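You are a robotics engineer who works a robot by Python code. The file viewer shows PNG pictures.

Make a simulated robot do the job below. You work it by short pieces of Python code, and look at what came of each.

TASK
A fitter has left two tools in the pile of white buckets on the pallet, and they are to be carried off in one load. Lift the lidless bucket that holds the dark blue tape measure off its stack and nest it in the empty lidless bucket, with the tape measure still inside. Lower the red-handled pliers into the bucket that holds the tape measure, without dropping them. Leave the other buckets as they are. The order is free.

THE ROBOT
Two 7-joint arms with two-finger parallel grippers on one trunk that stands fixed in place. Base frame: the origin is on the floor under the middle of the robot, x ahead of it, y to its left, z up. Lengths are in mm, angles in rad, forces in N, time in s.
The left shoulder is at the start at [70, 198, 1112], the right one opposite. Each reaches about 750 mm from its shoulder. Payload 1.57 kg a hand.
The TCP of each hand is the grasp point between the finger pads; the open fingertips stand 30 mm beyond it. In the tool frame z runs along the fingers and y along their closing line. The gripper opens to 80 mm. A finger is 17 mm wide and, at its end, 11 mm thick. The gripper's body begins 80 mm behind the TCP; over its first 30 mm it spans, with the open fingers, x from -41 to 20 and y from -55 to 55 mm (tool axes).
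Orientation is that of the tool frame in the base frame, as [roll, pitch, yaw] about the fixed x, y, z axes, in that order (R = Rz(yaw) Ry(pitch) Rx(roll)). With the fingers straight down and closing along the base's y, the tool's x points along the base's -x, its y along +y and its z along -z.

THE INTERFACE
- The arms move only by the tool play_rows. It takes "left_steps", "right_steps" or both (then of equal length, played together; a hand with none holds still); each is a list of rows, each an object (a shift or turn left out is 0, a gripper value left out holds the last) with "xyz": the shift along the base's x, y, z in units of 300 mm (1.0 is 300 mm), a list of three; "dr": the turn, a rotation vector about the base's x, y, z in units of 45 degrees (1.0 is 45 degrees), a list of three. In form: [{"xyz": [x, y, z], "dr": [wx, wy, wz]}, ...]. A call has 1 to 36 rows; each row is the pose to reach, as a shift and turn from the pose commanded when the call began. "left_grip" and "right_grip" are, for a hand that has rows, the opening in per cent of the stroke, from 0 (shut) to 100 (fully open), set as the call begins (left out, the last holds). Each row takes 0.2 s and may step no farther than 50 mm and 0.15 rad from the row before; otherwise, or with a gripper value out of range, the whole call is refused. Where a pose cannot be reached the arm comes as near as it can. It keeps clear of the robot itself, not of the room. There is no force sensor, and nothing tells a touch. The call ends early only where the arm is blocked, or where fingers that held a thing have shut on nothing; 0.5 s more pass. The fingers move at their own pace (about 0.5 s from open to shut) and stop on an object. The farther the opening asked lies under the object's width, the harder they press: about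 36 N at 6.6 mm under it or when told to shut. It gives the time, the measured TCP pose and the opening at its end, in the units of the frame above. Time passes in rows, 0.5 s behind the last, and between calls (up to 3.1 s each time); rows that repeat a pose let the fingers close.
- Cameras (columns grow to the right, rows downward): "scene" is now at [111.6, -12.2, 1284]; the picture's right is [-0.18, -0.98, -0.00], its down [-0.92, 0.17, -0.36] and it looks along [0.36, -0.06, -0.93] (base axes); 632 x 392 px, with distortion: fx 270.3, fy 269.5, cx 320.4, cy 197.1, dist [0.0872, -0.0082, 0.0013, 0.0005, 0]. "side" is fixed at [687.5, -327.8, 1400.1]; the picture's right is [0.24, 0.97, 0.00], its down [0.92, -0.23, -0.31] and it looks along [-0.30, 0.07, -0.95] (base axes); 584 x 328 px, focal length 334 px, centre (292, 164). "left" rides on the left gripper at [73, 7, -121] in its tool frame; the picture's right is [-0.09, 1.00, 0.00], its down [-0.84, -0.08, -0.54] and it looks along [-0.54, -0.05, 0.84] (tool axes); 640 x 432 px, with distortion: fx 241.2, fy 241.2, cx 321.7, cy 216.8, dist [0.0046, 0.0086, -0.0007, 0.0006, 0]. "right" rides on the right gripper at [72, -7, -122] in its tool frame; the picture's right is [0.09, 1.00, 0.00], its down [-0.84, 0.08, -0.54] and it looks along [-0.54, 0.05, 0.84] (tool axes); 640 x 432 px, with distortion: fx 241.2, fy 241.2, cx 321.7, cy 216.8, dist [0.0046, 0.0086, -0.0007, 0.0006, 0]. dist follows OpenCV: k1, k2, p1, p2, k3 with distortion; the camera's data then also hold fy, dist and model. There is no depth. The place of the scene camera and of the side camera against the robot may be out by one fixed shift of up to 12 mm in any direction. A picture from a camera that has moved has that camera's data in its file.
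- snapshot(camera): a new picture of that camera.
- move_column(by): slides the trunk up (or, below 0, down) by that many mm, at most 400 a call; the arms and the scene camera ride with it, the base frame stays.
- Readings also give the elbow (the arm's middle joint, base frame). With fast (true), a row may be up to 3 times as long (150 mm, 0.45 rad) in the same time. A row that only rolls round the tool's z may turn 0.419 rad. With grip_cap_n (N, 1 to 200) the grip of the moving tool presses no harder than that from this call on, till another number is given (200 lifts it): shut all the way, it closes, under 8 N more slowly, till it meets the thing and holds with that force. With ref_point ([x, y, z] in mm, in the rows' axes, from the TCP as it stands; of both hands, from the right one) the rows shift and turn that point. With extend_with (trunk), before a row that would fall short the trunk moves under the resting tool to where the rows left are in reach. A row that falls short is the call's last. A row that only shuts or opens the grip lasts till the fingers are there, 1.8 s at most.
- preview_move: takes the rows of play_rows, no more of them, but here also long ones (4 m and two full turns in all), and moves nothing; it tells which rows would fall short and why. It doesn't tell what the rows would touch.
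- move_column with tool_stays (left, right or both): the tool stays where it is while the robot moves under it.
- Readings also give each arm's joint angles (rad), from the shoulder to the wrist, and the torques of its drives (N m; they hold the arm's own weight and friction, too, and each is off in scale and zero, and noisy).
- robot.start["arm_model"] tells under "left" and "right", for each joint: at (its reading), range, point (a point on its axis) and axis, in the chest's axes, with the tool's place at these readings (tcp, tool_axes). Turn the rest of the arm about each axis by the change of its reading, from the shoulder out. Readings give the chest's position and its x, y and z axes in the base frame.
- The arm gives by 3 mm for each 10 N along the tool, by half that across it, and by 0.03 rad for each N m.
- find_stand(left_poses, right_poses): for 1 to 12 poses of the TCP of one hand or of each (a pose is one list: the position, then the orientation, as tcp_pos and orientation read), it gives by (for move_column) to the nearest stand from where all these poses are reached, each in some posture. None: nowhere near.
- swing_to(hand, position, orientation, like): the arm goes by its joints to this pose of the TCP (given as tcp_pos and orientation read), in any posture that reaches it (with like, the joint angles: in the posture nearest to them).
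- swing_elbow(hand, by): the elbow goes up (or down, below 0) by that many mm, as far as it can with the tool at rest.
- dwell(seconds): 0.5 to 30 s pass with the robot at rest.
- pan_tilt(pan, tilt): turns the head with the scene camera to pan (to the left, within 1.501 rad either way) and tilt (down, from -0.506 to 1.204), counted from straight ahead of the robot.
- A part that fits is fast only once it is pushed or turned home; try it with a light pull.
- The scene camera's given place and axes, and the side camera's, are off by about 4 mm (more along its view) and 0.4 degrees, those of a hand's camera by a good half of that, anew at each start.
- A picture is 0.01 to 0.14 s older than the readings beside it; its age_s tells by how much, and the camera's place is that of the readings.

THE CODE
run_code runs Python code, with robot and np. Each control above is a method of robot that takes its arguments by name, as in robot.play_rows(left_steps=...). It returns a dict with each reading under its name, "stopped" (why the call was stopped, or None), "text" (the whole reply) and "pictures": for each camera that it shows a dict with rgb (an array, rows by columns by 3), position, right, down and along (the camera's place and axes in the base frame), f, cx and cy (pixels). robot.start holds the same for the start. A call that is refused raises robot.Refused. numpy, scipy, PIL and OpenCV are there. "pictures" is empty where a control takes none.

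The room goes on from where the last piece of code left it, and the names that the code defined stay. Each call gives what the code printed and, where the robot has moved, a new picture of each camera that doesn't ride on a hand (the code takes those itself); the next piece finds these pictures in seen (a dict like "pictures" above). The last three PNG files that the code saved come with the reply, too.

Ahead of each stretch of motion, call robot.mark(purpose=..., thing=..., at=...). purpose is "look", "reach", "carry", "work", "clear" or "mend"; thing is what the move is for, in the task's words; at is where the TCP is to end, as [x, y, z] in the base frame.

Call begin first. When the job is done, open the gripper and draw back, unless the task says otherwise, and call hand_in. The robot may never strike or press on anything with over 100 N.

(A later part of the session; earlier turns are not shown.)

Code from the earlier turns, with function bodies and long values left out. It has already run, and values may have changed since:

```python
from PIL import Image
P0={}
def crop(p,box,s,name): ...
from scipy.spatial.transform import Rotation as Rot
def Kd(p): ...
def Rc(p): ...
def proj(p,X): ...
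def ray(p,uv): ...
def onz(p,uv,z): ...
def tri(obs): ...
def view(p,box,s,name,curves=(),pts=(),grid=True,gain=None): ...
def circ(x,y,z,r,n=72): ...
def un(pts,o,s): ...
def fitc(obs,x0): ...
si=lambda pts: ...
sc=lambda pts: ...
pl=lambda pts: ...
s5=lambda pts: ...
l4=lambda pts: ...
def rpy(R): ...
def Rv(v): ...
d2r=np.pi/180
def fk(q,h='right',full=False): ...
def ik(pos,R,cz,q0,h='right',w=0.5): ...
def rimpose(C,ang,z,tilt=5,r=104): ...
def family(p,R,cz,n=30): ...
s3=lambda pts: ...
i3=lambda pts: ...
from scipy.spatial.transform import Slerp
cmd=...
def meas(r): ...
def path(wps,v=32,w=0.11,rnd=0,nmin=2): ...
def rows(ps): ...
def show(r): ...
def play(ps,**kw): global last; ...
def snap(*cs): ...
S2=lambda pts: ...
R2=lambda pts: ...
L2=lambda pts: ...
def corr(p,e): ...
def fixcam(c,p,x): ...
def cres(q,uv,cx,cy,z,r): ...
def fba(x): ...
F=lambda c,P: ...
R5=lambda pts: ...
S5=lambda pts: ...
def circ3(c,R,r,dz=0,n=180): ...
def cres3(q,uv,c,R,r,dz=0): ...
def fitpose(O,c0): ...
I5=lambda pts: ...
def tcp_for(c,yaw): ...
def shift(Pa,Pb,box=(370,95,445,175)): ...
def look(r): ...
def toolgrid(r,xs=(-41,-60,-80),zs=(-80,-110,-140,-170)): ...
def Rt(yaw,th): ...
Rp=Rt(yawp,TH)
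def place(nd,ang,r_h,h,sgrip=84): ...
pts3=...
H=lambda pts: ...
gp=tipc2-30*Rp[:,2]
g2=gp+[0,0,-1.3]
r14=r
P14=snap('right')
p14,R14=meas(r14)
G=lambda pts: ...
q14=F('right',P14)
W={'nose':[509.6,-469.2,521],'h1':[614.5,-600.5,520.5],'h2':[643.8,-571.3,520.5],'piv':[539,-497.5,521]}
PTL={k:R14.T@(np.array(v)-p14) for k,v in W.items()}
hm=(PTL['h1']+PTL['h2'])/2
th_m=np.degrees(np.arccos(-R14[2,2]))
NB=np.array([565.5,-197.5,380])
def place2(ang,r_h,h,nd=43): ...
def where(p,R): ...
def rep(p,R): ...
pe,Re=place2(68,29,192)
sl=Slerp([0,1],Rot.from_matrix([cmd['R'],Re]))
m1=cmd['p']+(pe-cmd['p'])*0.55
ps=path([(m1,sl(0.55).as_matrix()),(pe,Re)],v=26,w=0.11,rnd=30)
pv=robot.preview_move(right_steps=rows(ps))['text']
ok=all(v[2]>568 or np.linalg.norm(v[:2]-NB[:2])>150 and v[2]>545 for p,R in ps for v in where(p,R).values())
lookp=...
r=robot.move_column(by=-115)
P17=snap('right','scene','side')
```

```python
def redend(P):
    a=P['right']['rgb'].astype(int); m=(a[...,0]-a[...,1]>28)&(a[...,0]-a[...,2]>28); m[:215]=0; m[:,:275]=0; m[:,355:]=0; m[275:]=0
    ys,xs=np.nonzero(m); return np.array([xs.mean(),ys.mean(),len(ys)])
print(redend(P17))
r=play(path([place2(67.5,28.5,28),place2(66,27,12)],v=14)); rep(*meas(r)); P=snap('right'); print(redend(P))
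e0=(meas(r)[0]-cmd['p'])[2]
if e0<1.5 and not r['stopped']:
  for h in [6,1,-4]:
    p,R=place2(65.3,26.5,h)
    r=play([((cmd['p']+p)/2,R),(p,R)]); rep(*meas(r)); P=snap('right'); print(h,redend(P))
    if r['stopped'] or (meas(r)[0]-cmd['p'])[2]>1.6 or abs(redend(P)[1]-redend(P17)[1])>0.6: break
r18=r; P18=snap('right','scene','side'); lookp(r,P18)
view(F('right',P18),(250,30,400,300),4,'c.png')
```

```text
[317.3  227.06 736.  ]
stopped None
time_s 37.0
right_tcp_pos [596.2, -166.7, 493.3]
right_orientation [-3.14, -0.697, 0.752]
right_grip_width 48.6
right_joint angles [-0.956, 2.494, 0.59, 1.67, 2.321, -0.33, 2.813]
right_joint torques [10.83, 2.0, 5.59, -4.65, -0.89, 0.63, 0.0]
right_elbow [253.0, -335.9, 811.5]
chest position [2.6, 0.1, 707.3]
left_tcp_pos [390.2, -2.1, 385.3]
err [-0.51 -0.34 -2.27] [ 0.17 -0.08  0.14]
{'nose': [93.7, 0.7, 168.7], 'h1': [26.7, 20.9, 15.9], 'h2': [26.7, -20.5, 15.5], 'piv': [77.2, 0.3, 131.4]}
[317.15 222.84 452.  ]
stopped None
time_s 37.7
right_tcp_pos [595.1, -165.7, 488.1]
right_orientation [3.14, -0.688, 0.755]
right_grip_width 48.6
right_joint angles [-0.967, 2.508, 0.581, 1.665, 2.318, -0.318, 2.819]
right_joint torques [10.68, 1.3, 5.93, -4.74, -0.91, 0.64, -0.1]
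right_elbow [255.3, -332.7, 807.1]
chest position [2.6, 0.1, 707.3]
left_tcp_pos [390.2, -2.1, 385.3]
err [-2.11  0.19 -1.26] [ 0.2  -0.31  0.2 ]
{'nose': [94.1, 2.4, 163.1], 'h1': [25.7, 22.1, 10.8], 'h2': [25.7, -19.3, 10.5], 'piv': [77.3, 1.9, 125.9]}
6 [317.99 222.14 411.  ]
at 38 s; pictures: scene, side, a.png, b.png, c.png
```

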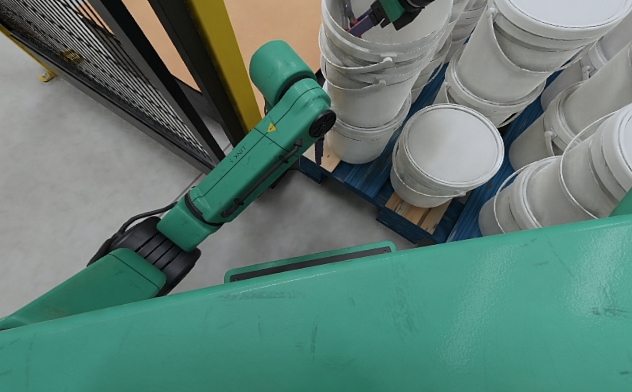

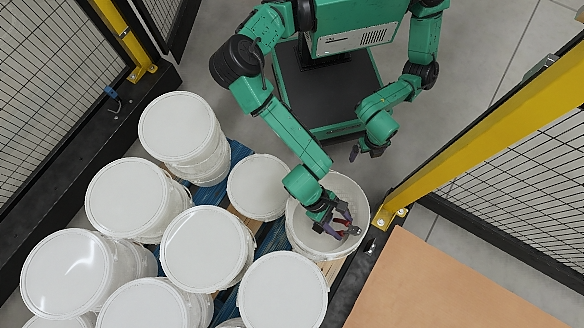

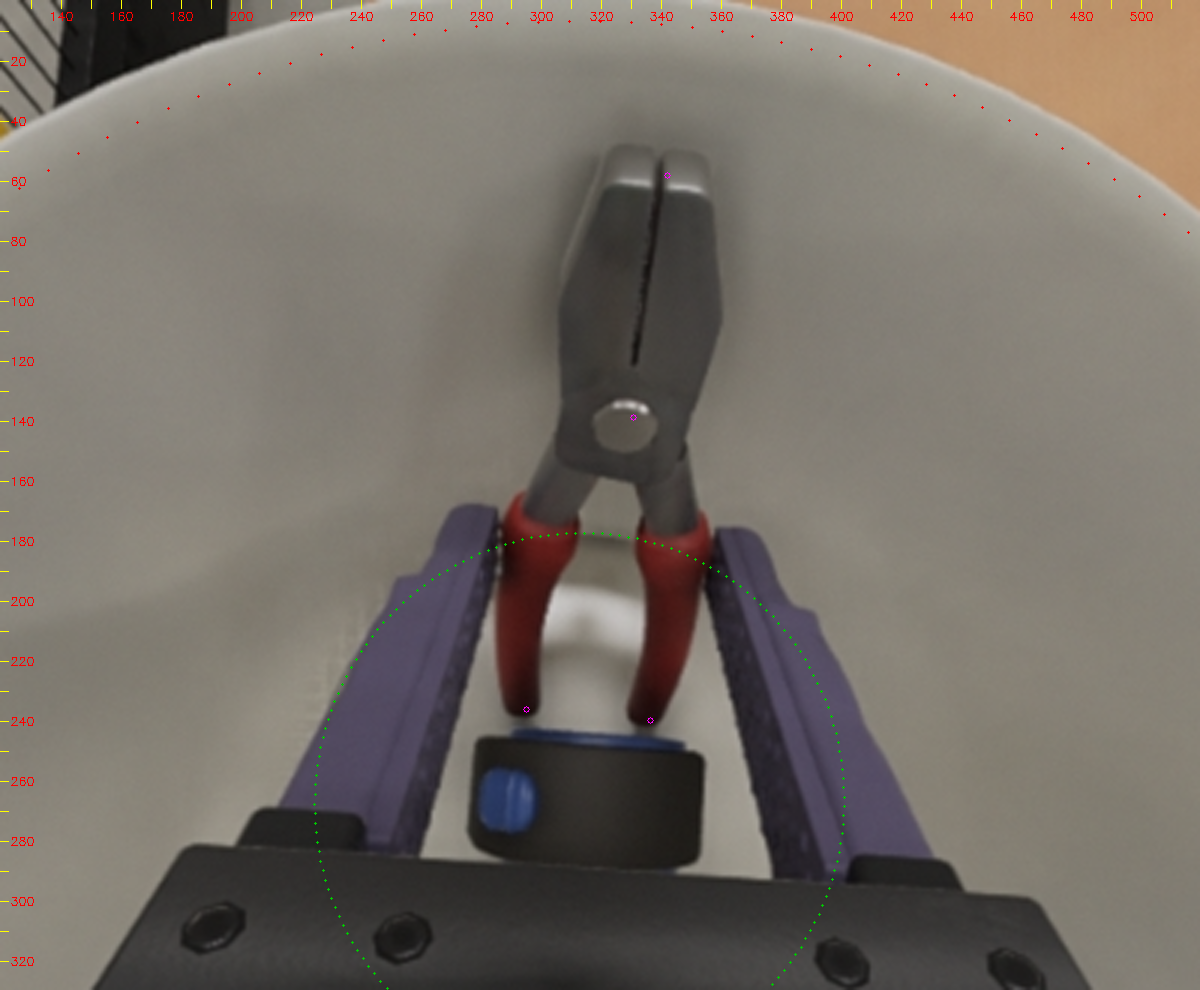

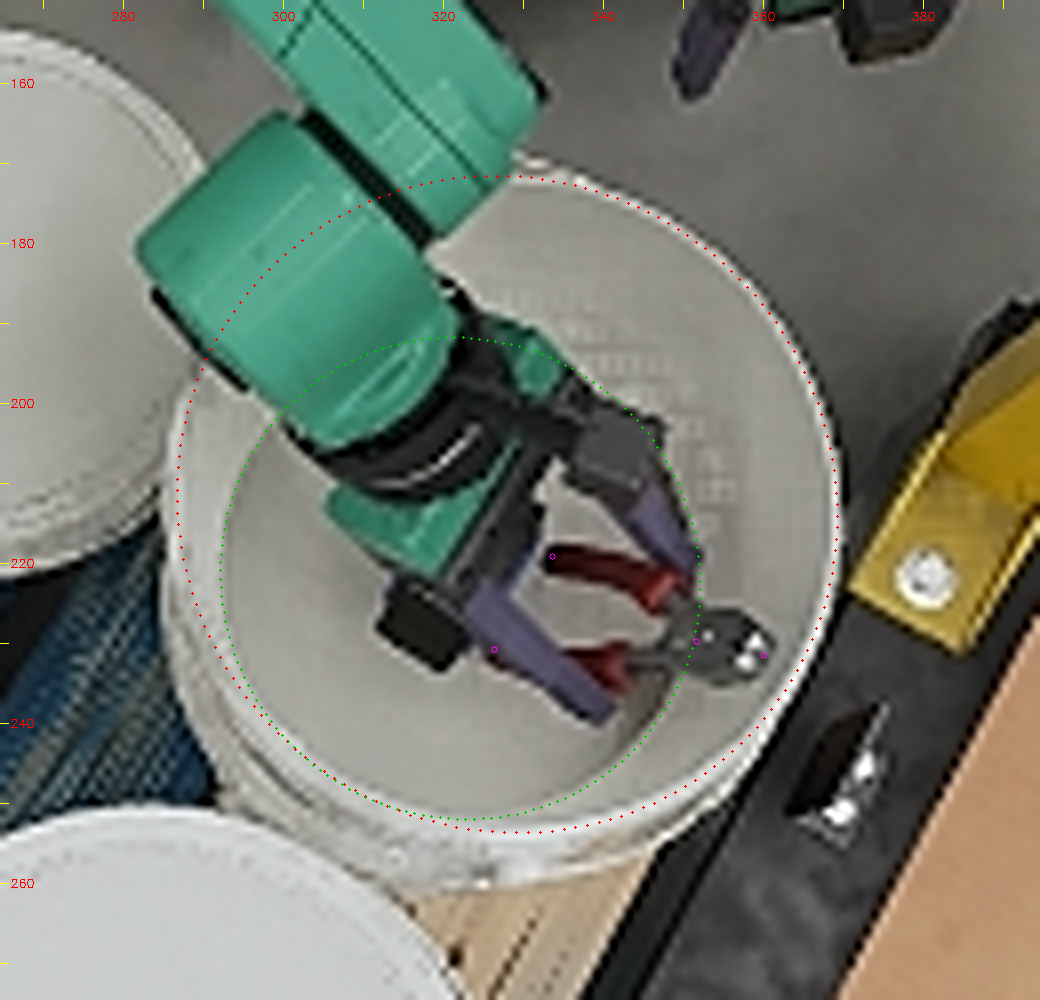

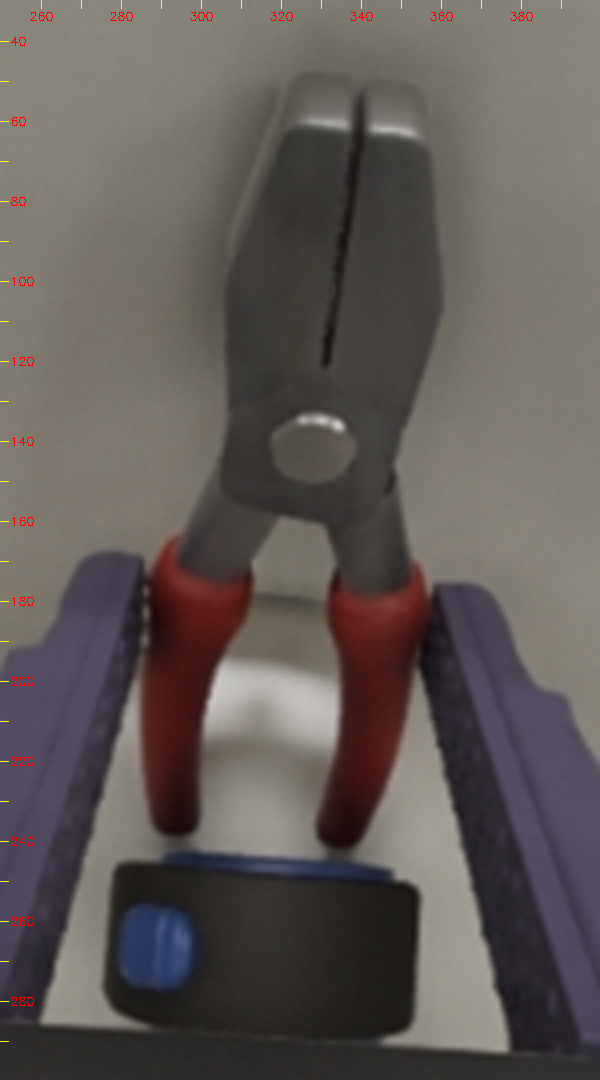

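```python
for h in [1,-3.5]:
    p,R=place2(65.3,25.6,h)
    z0=meas(last)[0][2]
    r=play([((cmd['p']+p)/2,R),(p,R)]); rep(*meas(r)); print(h,'went down',z0-meas(r)[0][2])
    if r['stopped'] or (meas(r)[0]-cmd['p'])[2]>1.2: break
r19=r; P19=snap('right','scene','side'); lookp(r,P19)
view(F('right',P19),(250,30,400,300),4,'c.png')
```

```text
stopped None
time_s 38.4
right_tcp_pos [595.1, -166.6, 483.7]
right_orientation [3.14, -0.688, 0.755]
right_grip_width 48.6
right_joint angles [-0.977, 2.51, 0.579, 1.665, 2.314, -0.307, 2.817]
right_joint torques [10.87, 1.94, 5.62, -4.38, -0.95, 0.75, -0.09]
right_elbow [260.3, -337.2, 803.8]
chest position [2.6, 0.1, 707.3]
left_tcp_pos [390.2, -2.2, 385.3]
err [-1.46 -0.1  -0.66] [ 0.2  -0.31  0.2 ]
{'nose': [93.5, 1.8, 158.7], 'h1': [25.1, 21.4, 6.4], 'h2': [25.1, -19.9, 6.1], 'piv': [76.7, 1.2, 121.5]}
1 went down 4.400000000000034
stopped None
time_s 39.0
right_tcp_pos [594.9, -166.6, 480.7]
right_orientation [3.14, -0.689, 0.755]
right_grip_width 48.6
right_joint angles [-0.986, 2.51, 0.579, 1.663, 2.313, -0.298, 2.815]
right_joint torques [9.38, 1.62, 4.56, -4.07, -0.93, 0.34, -0.14]
right_elbow [259.6, -332.5, 803.2]
chest position [2.4, 0.2, 707.3]
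left_tcp_pos [390.1, -2.1, 385.4]
err [-1.66 -0.1   0.84] [ 0.23 -0.35  0.2 ]
{'nose': [93.3, 1.9, 155.7], 'h1': [25.1, 21.6, 3.4], 'h2': [25.0, -19.8, 3.1], 'piv': [76.5, 1.4, 118.5]}
-3.5 went down 3.0
at 39 s; pictures: scene, side, a.png, b.png, c.png
```

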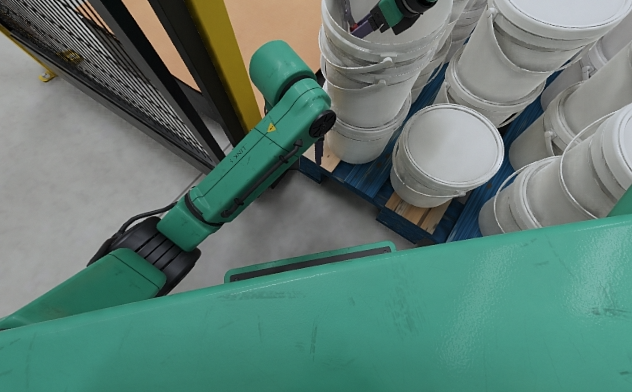

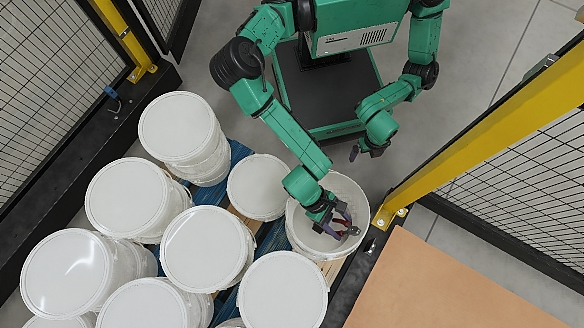

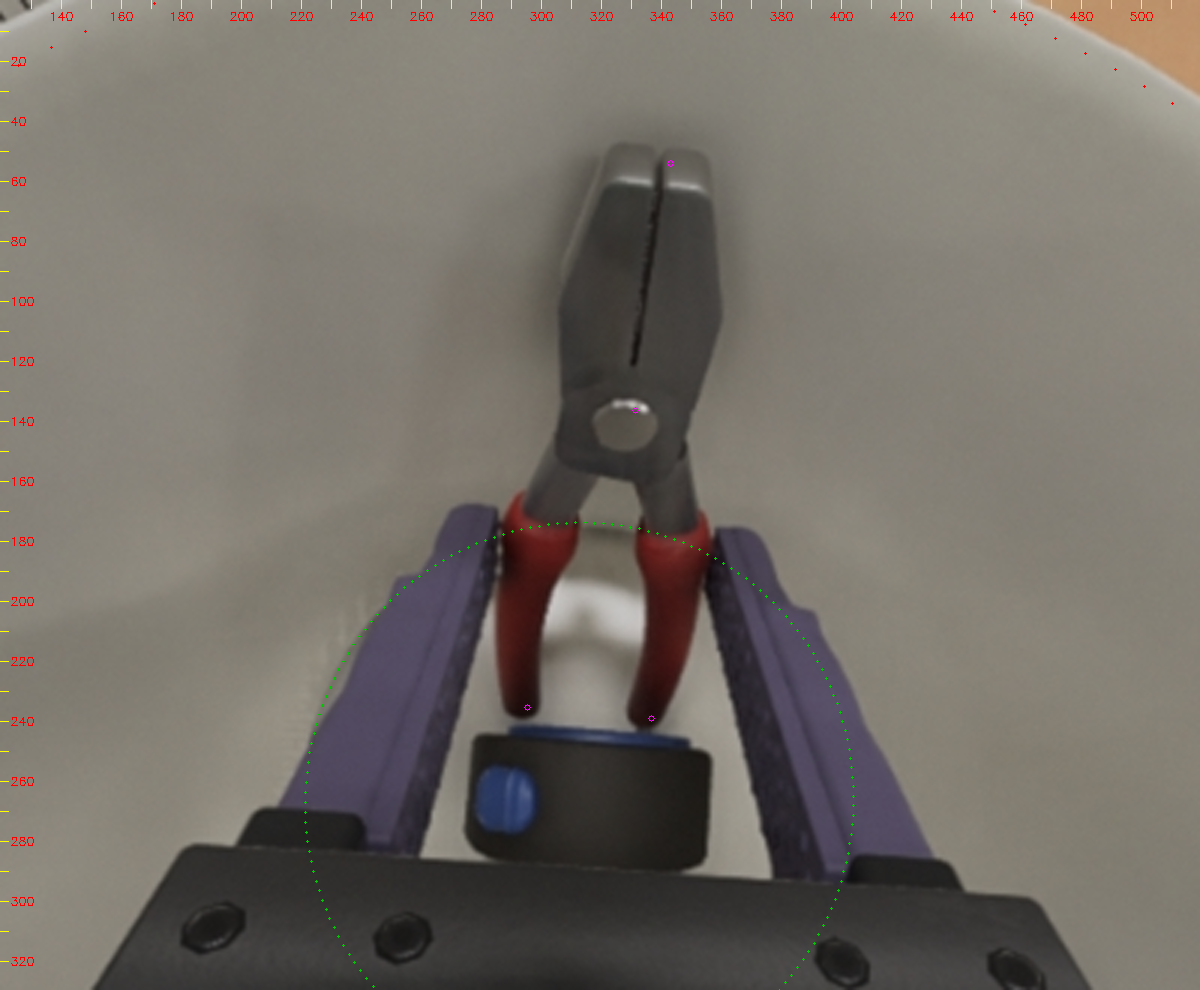

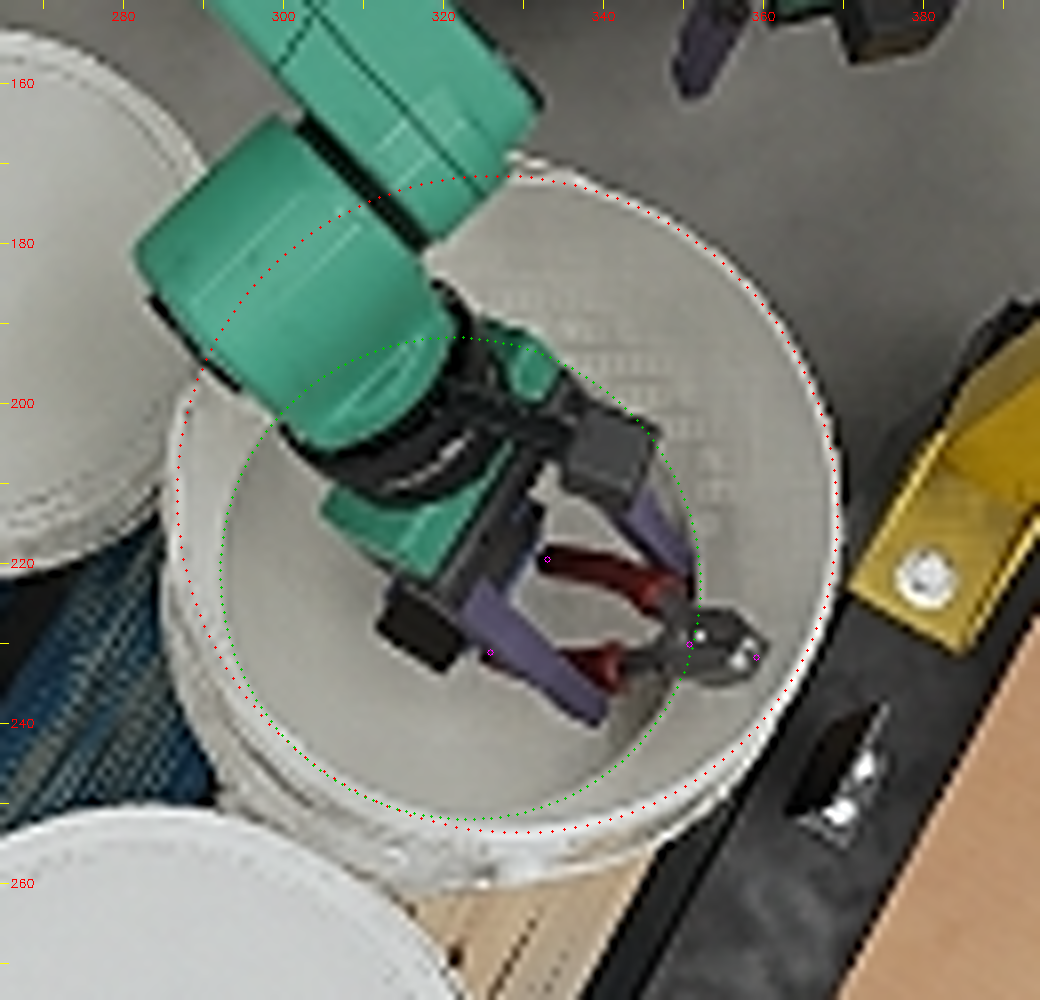

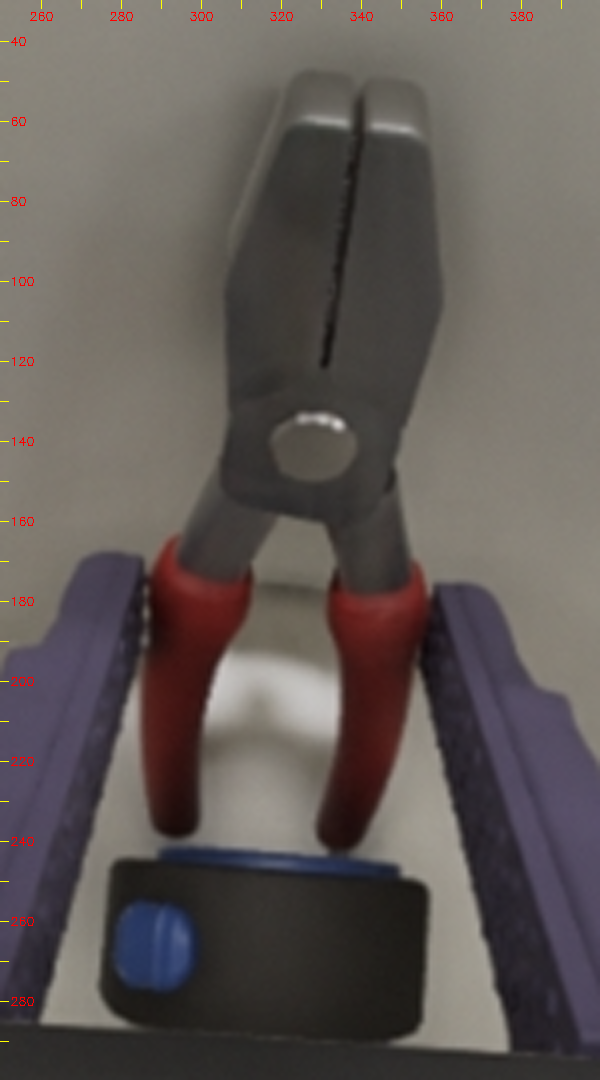

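```python
Rz_=cmd['R'][:,2]
out1=cmd['p']-Rz_*40+[0,0,12]; out2=out1-Rz_*30+[0,0,100]; out3=out2+[-70,-70,25]
robot.mark(purpose='clear',thing='red-handled pliers',at=out3.tolist())
r=play([(cmd['p'].copy(),cmd['R'])],right_grip=84); r20=r
P20=snap('right','scene','side')
view(F('right',P20),(120,0,520,330),3,'a.png')
view(F('side',P20),(265,150,395,275),8,'b.png')
ps=path([(out1,cmd['R']),(out2,cmd['R']),(out3,cmd['R'])],v=24,rnd=12)
n=np.array([np.cos(43*d2r),np.sin(43*d2r),0])
for p,R in ps:
    print([np.round([(p+R@v-NB)@n,(p+R@v)[2]-554]).tolist() for v in ([0,0,30],[-41,0,-80],[-41,0,-125],[-45,0,-200])])
print(robot.preview_move(right_steps=rows(ps))['text'])
```

```text
stopped None
time_s 39.8
right_tcp_pos [594.1, -166.7, 478.6]
right_orientation [-3.139, -0.677, 0.751]
right_grip_width 67.6
right_joint angles [-0.99, 2.515, 0.583, 1.655, 2.314, -0.314, 2.817]
right_joint torques [10.11, 2.12, 5.06, -4.2, -0.77, 0.42, -0.05]
right_elbow [258.9, -334.9, 800.9]
chest position [2.3, 0.1, 707.3]
left_tcp_pos [390.1, -2.1, 385.3]
err [-2.46 -0.2  -1.26] [-0.1   0.28  0.12]
[[59.0, -91.0], [-42.0, -31.0], [-71.0, 4.0], [-121.0, 59.0]]
[[51.0, -78.0], [-50.0, -18.0], [-78.0, 17.0], [-129.0, 73.0]]
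[[41.0, -57.0], [-61.0, 2.0], [-89.0, 37.0], [-139.0, 93.0]]
[[35.0, -35.0], [-66.0, 24.0], [-95.0, 59.0], [-145.0, 115.0]]
[[31.0, -13.0], [-70.0, 47.0], [-98.0, 82.0], [-149.0, 138.0]]
[[28.0, 10.0], [-74.0, 70.0], [-102.0, 105.0], [-152.0, 161.0]]
[[24.0, 33.0], [-77.0, 93.0], [-105.0, 128.0], [-156.0, 183.0]]
[[20.0, 55.0], [-81.0, 115.0], [-110.0, 150.0], [-160.0, 205.0]]
[[8.0, 70.0], [-93.0, 130.0], [-122.0, 165.0], [-172.0, 221.0]]
[[-13.0, 77.0], [-114.0, 137.0], [-143.0, 171.0], [-193.0, 227.0]]
[[-36.0, 83.0], [-137.0, 142.0], [-165.0, 177.0], [-215.0, 233.0]]
[[-58.0, 88.0], [-159.0, 148.0], [-187.0, 183.0], [-238.0, 239.0]]
[[-73.0, 92.0], [-174.0, 152.0], [-202.0, 187.0], [-253.0, 242.0]]
[[-80.0, 94.0], [-181.0, 153.0], [-210.0, 188.0], [-260.0, 244.0]]
every row is in reach
at 40 s; pictures: scene, side, a.png, b.png
```

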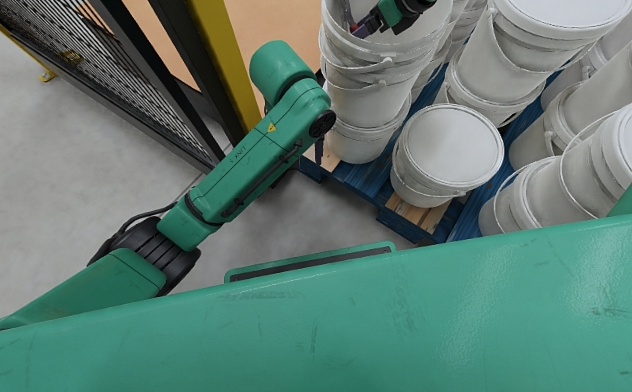

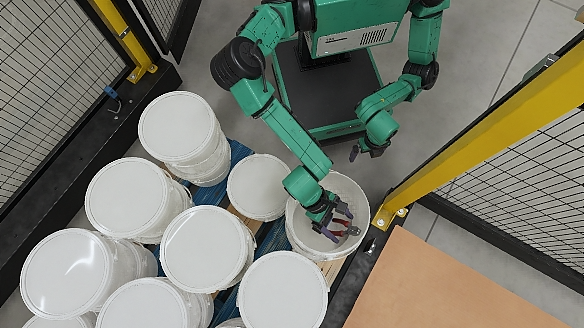

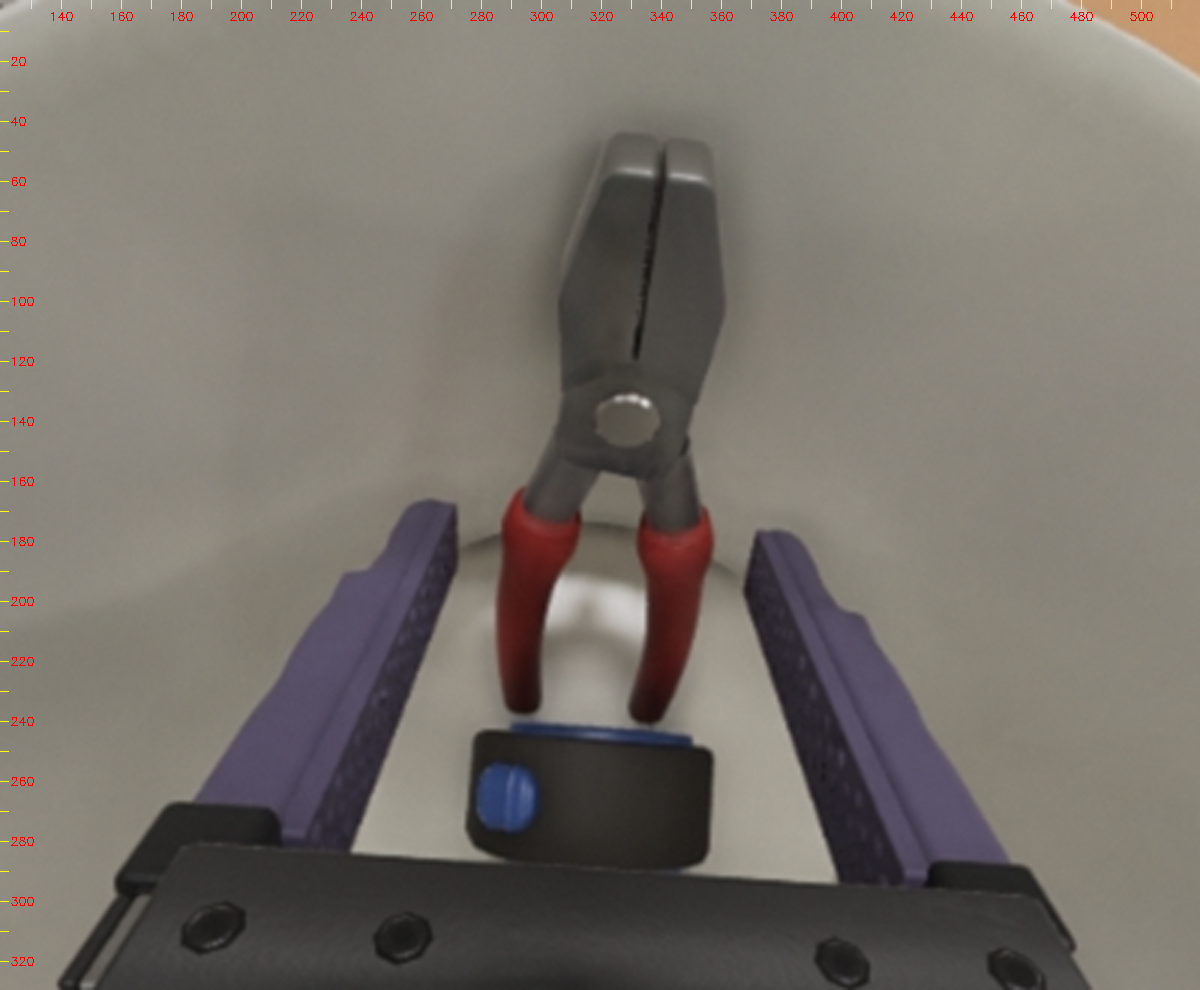

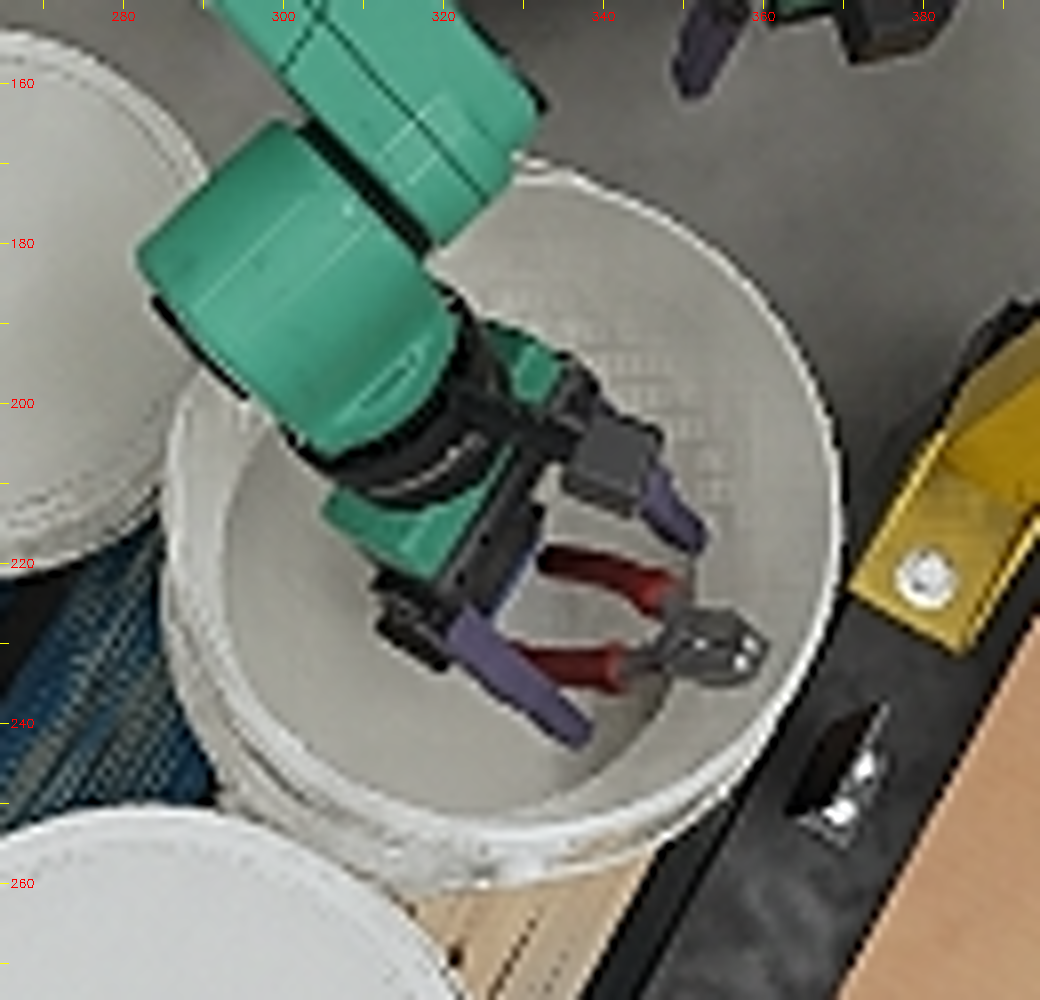

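```python
r=play(ps,right_grip=95); r21=r
P21=snap('right','scene','side','left')
view(F('right',P21),(120,0,520,330),3,'a.png',curves=[circ(*NB[:2],554,104,180)])
view(F('side',P21),(265,150,395,275),8,'b.png')
a,b=P0['side']['rgb'],P21['side']['rgb']
d=np.clip(np.abs(a.astype(int)-b)*3,0,255).astype(np.uint8)
Image.fromarray(np.vstack([b,d])).resize((1168,1312),Image.BICUBIC).save('c.png')
```

```text
stopped None
time_s 43.1
right_tcp_pos [492.5, -264.6, 670.4]
right_orientation [-3.137, -0.68, 0.752]
right_grip_width 75.6
right_joint angles [-0.066, 2.058, 0.304, 1.951, 2.321, -0.934, 2.793]
right_joint torques [5.47, 7.11, 6.31, -4.17, -0.74, 0.33, -0.1]
right_elbow [105.7, -415.5, 832.6]
chest position [1.9, -0.1, 707.3]
left_tcp_pos [390.1, -2.2, 385.3]
err [-1.8   1.98 -0.81] [0.08 0.21 0.25]
at 43 s; pictures: scene, side, a.png, b.png, c.png
```

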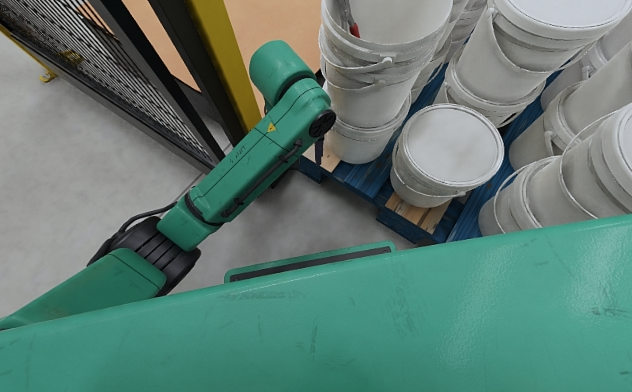

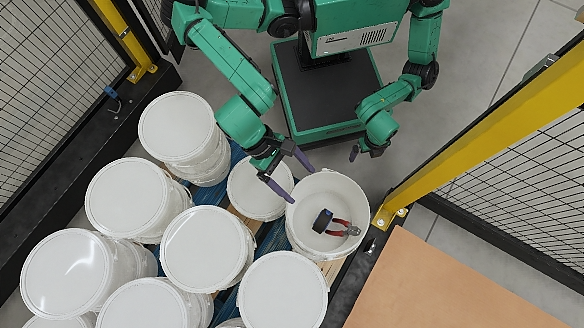

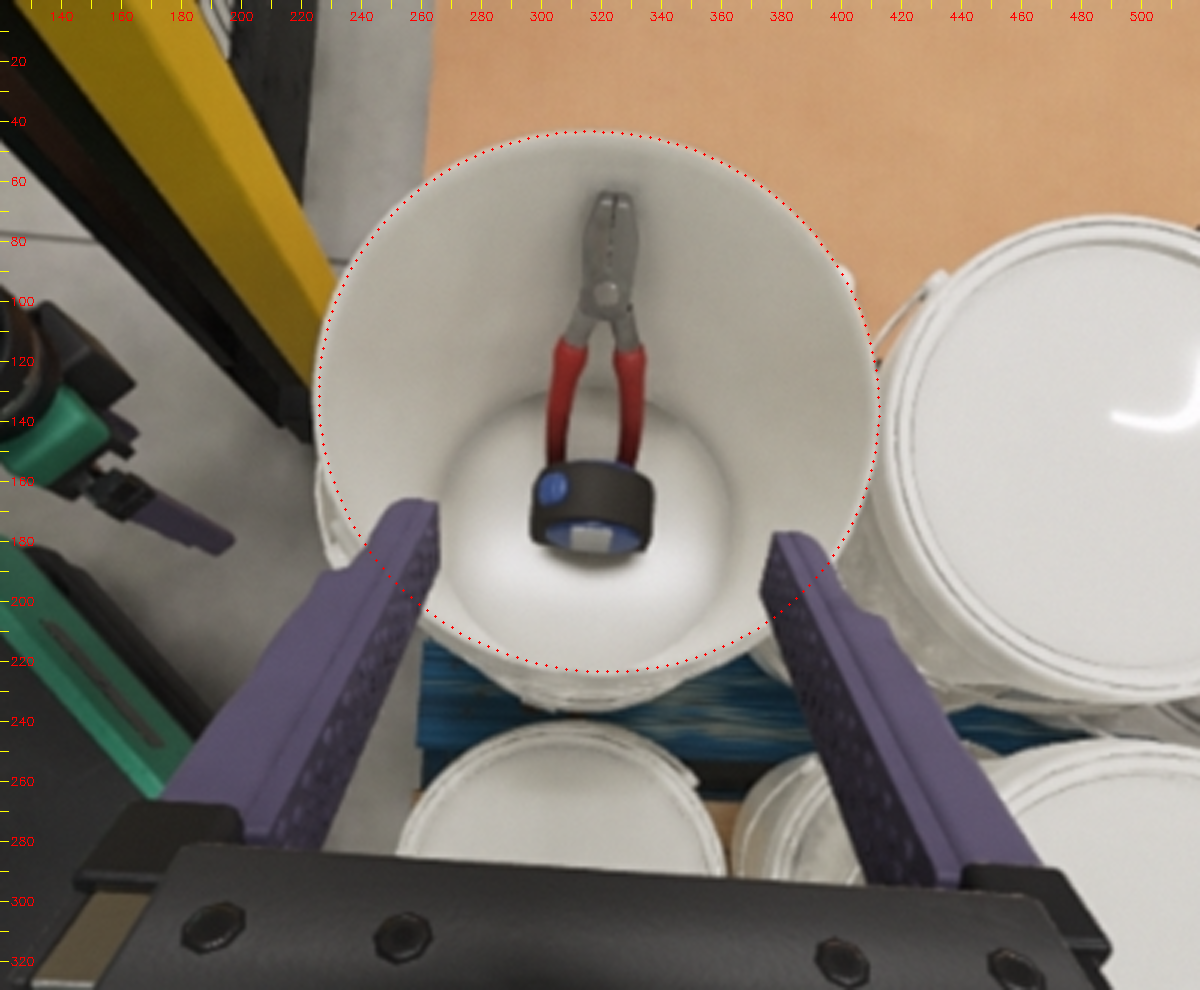

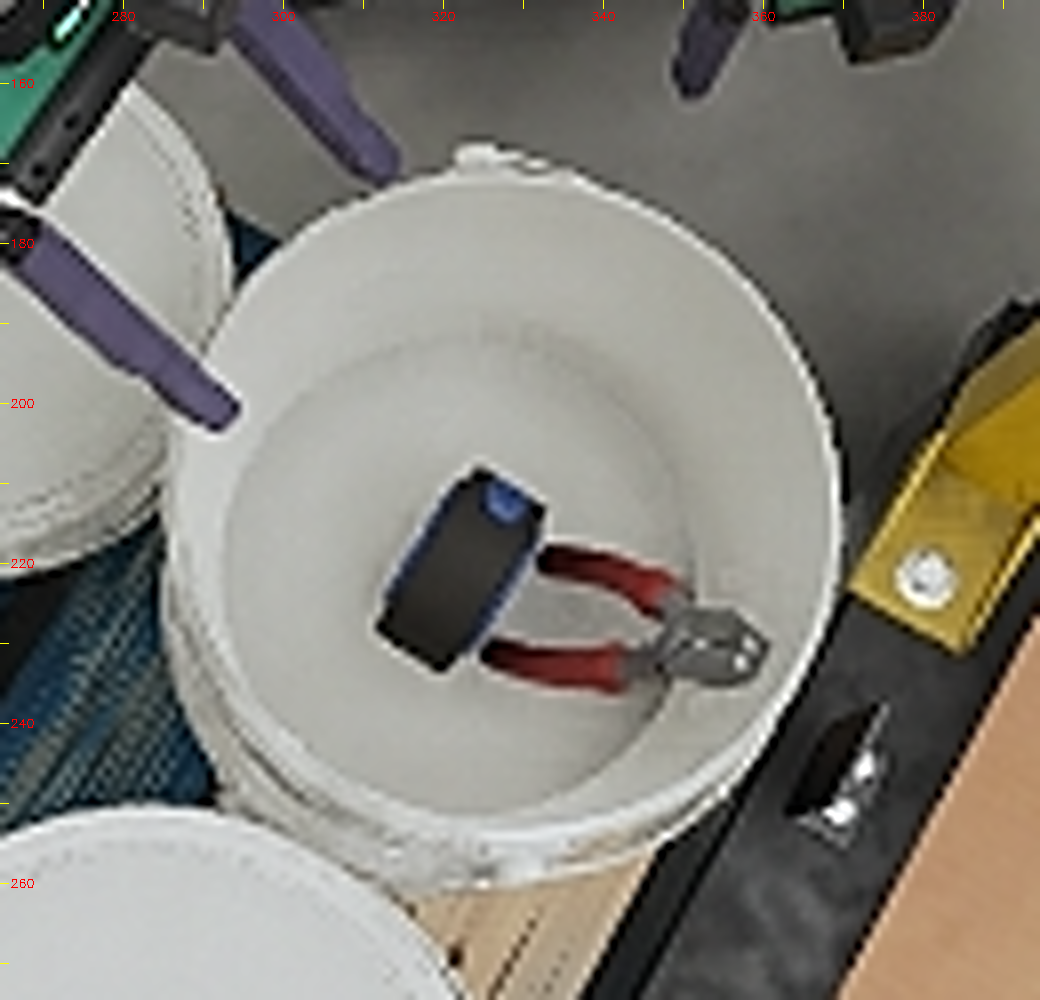

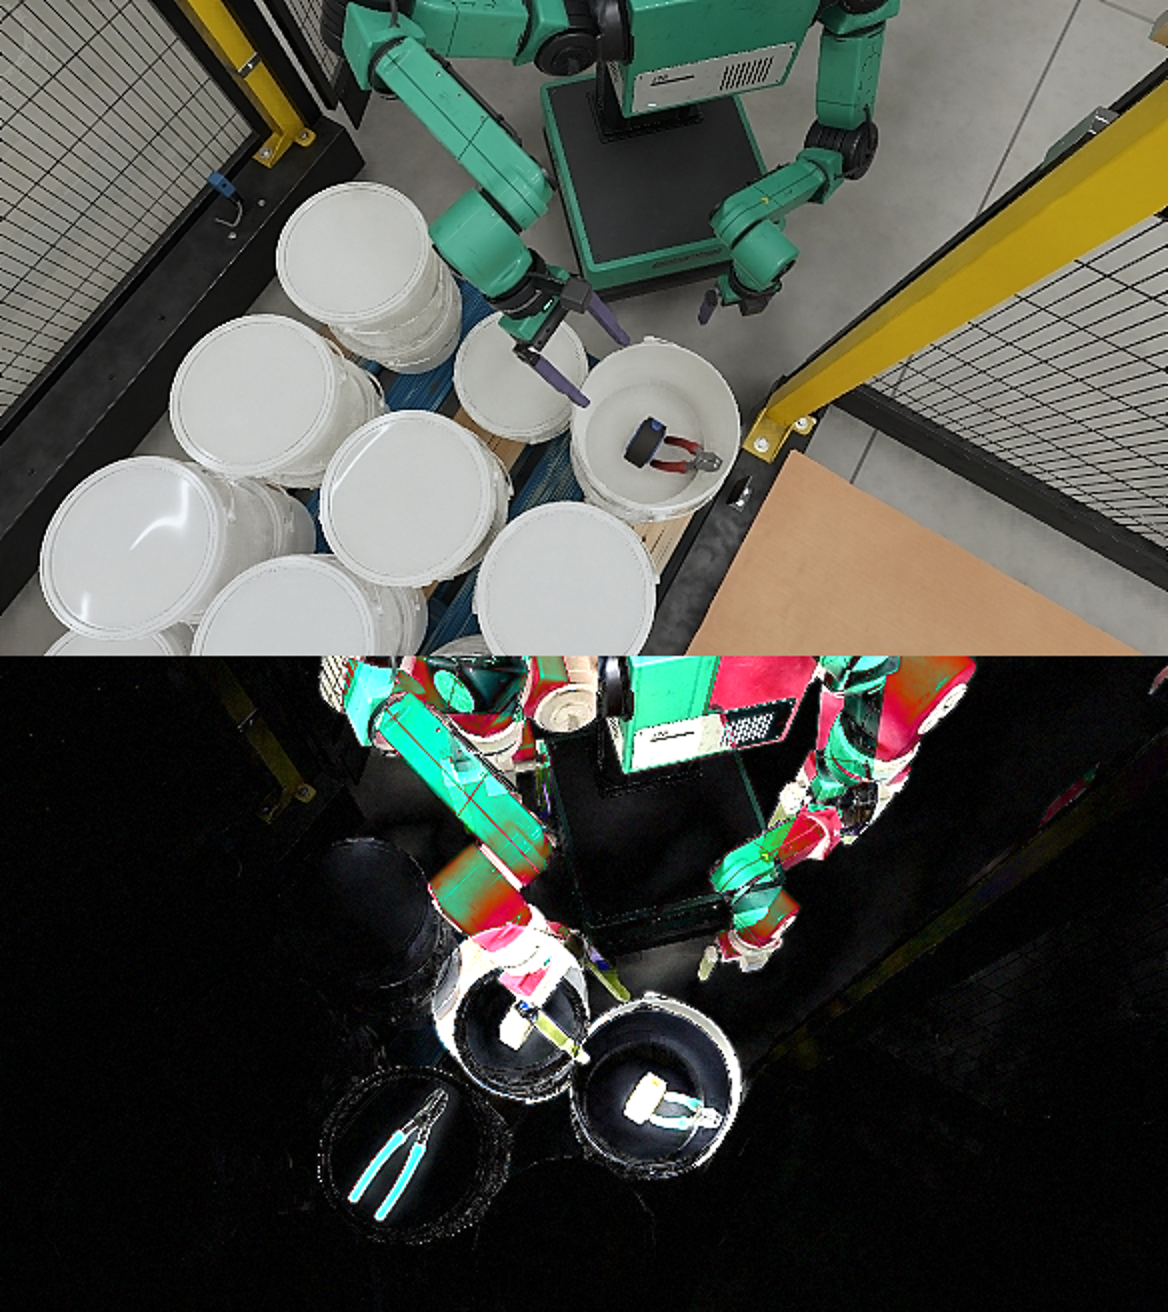

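Request:
hand_in()

```text
Handed in.
```

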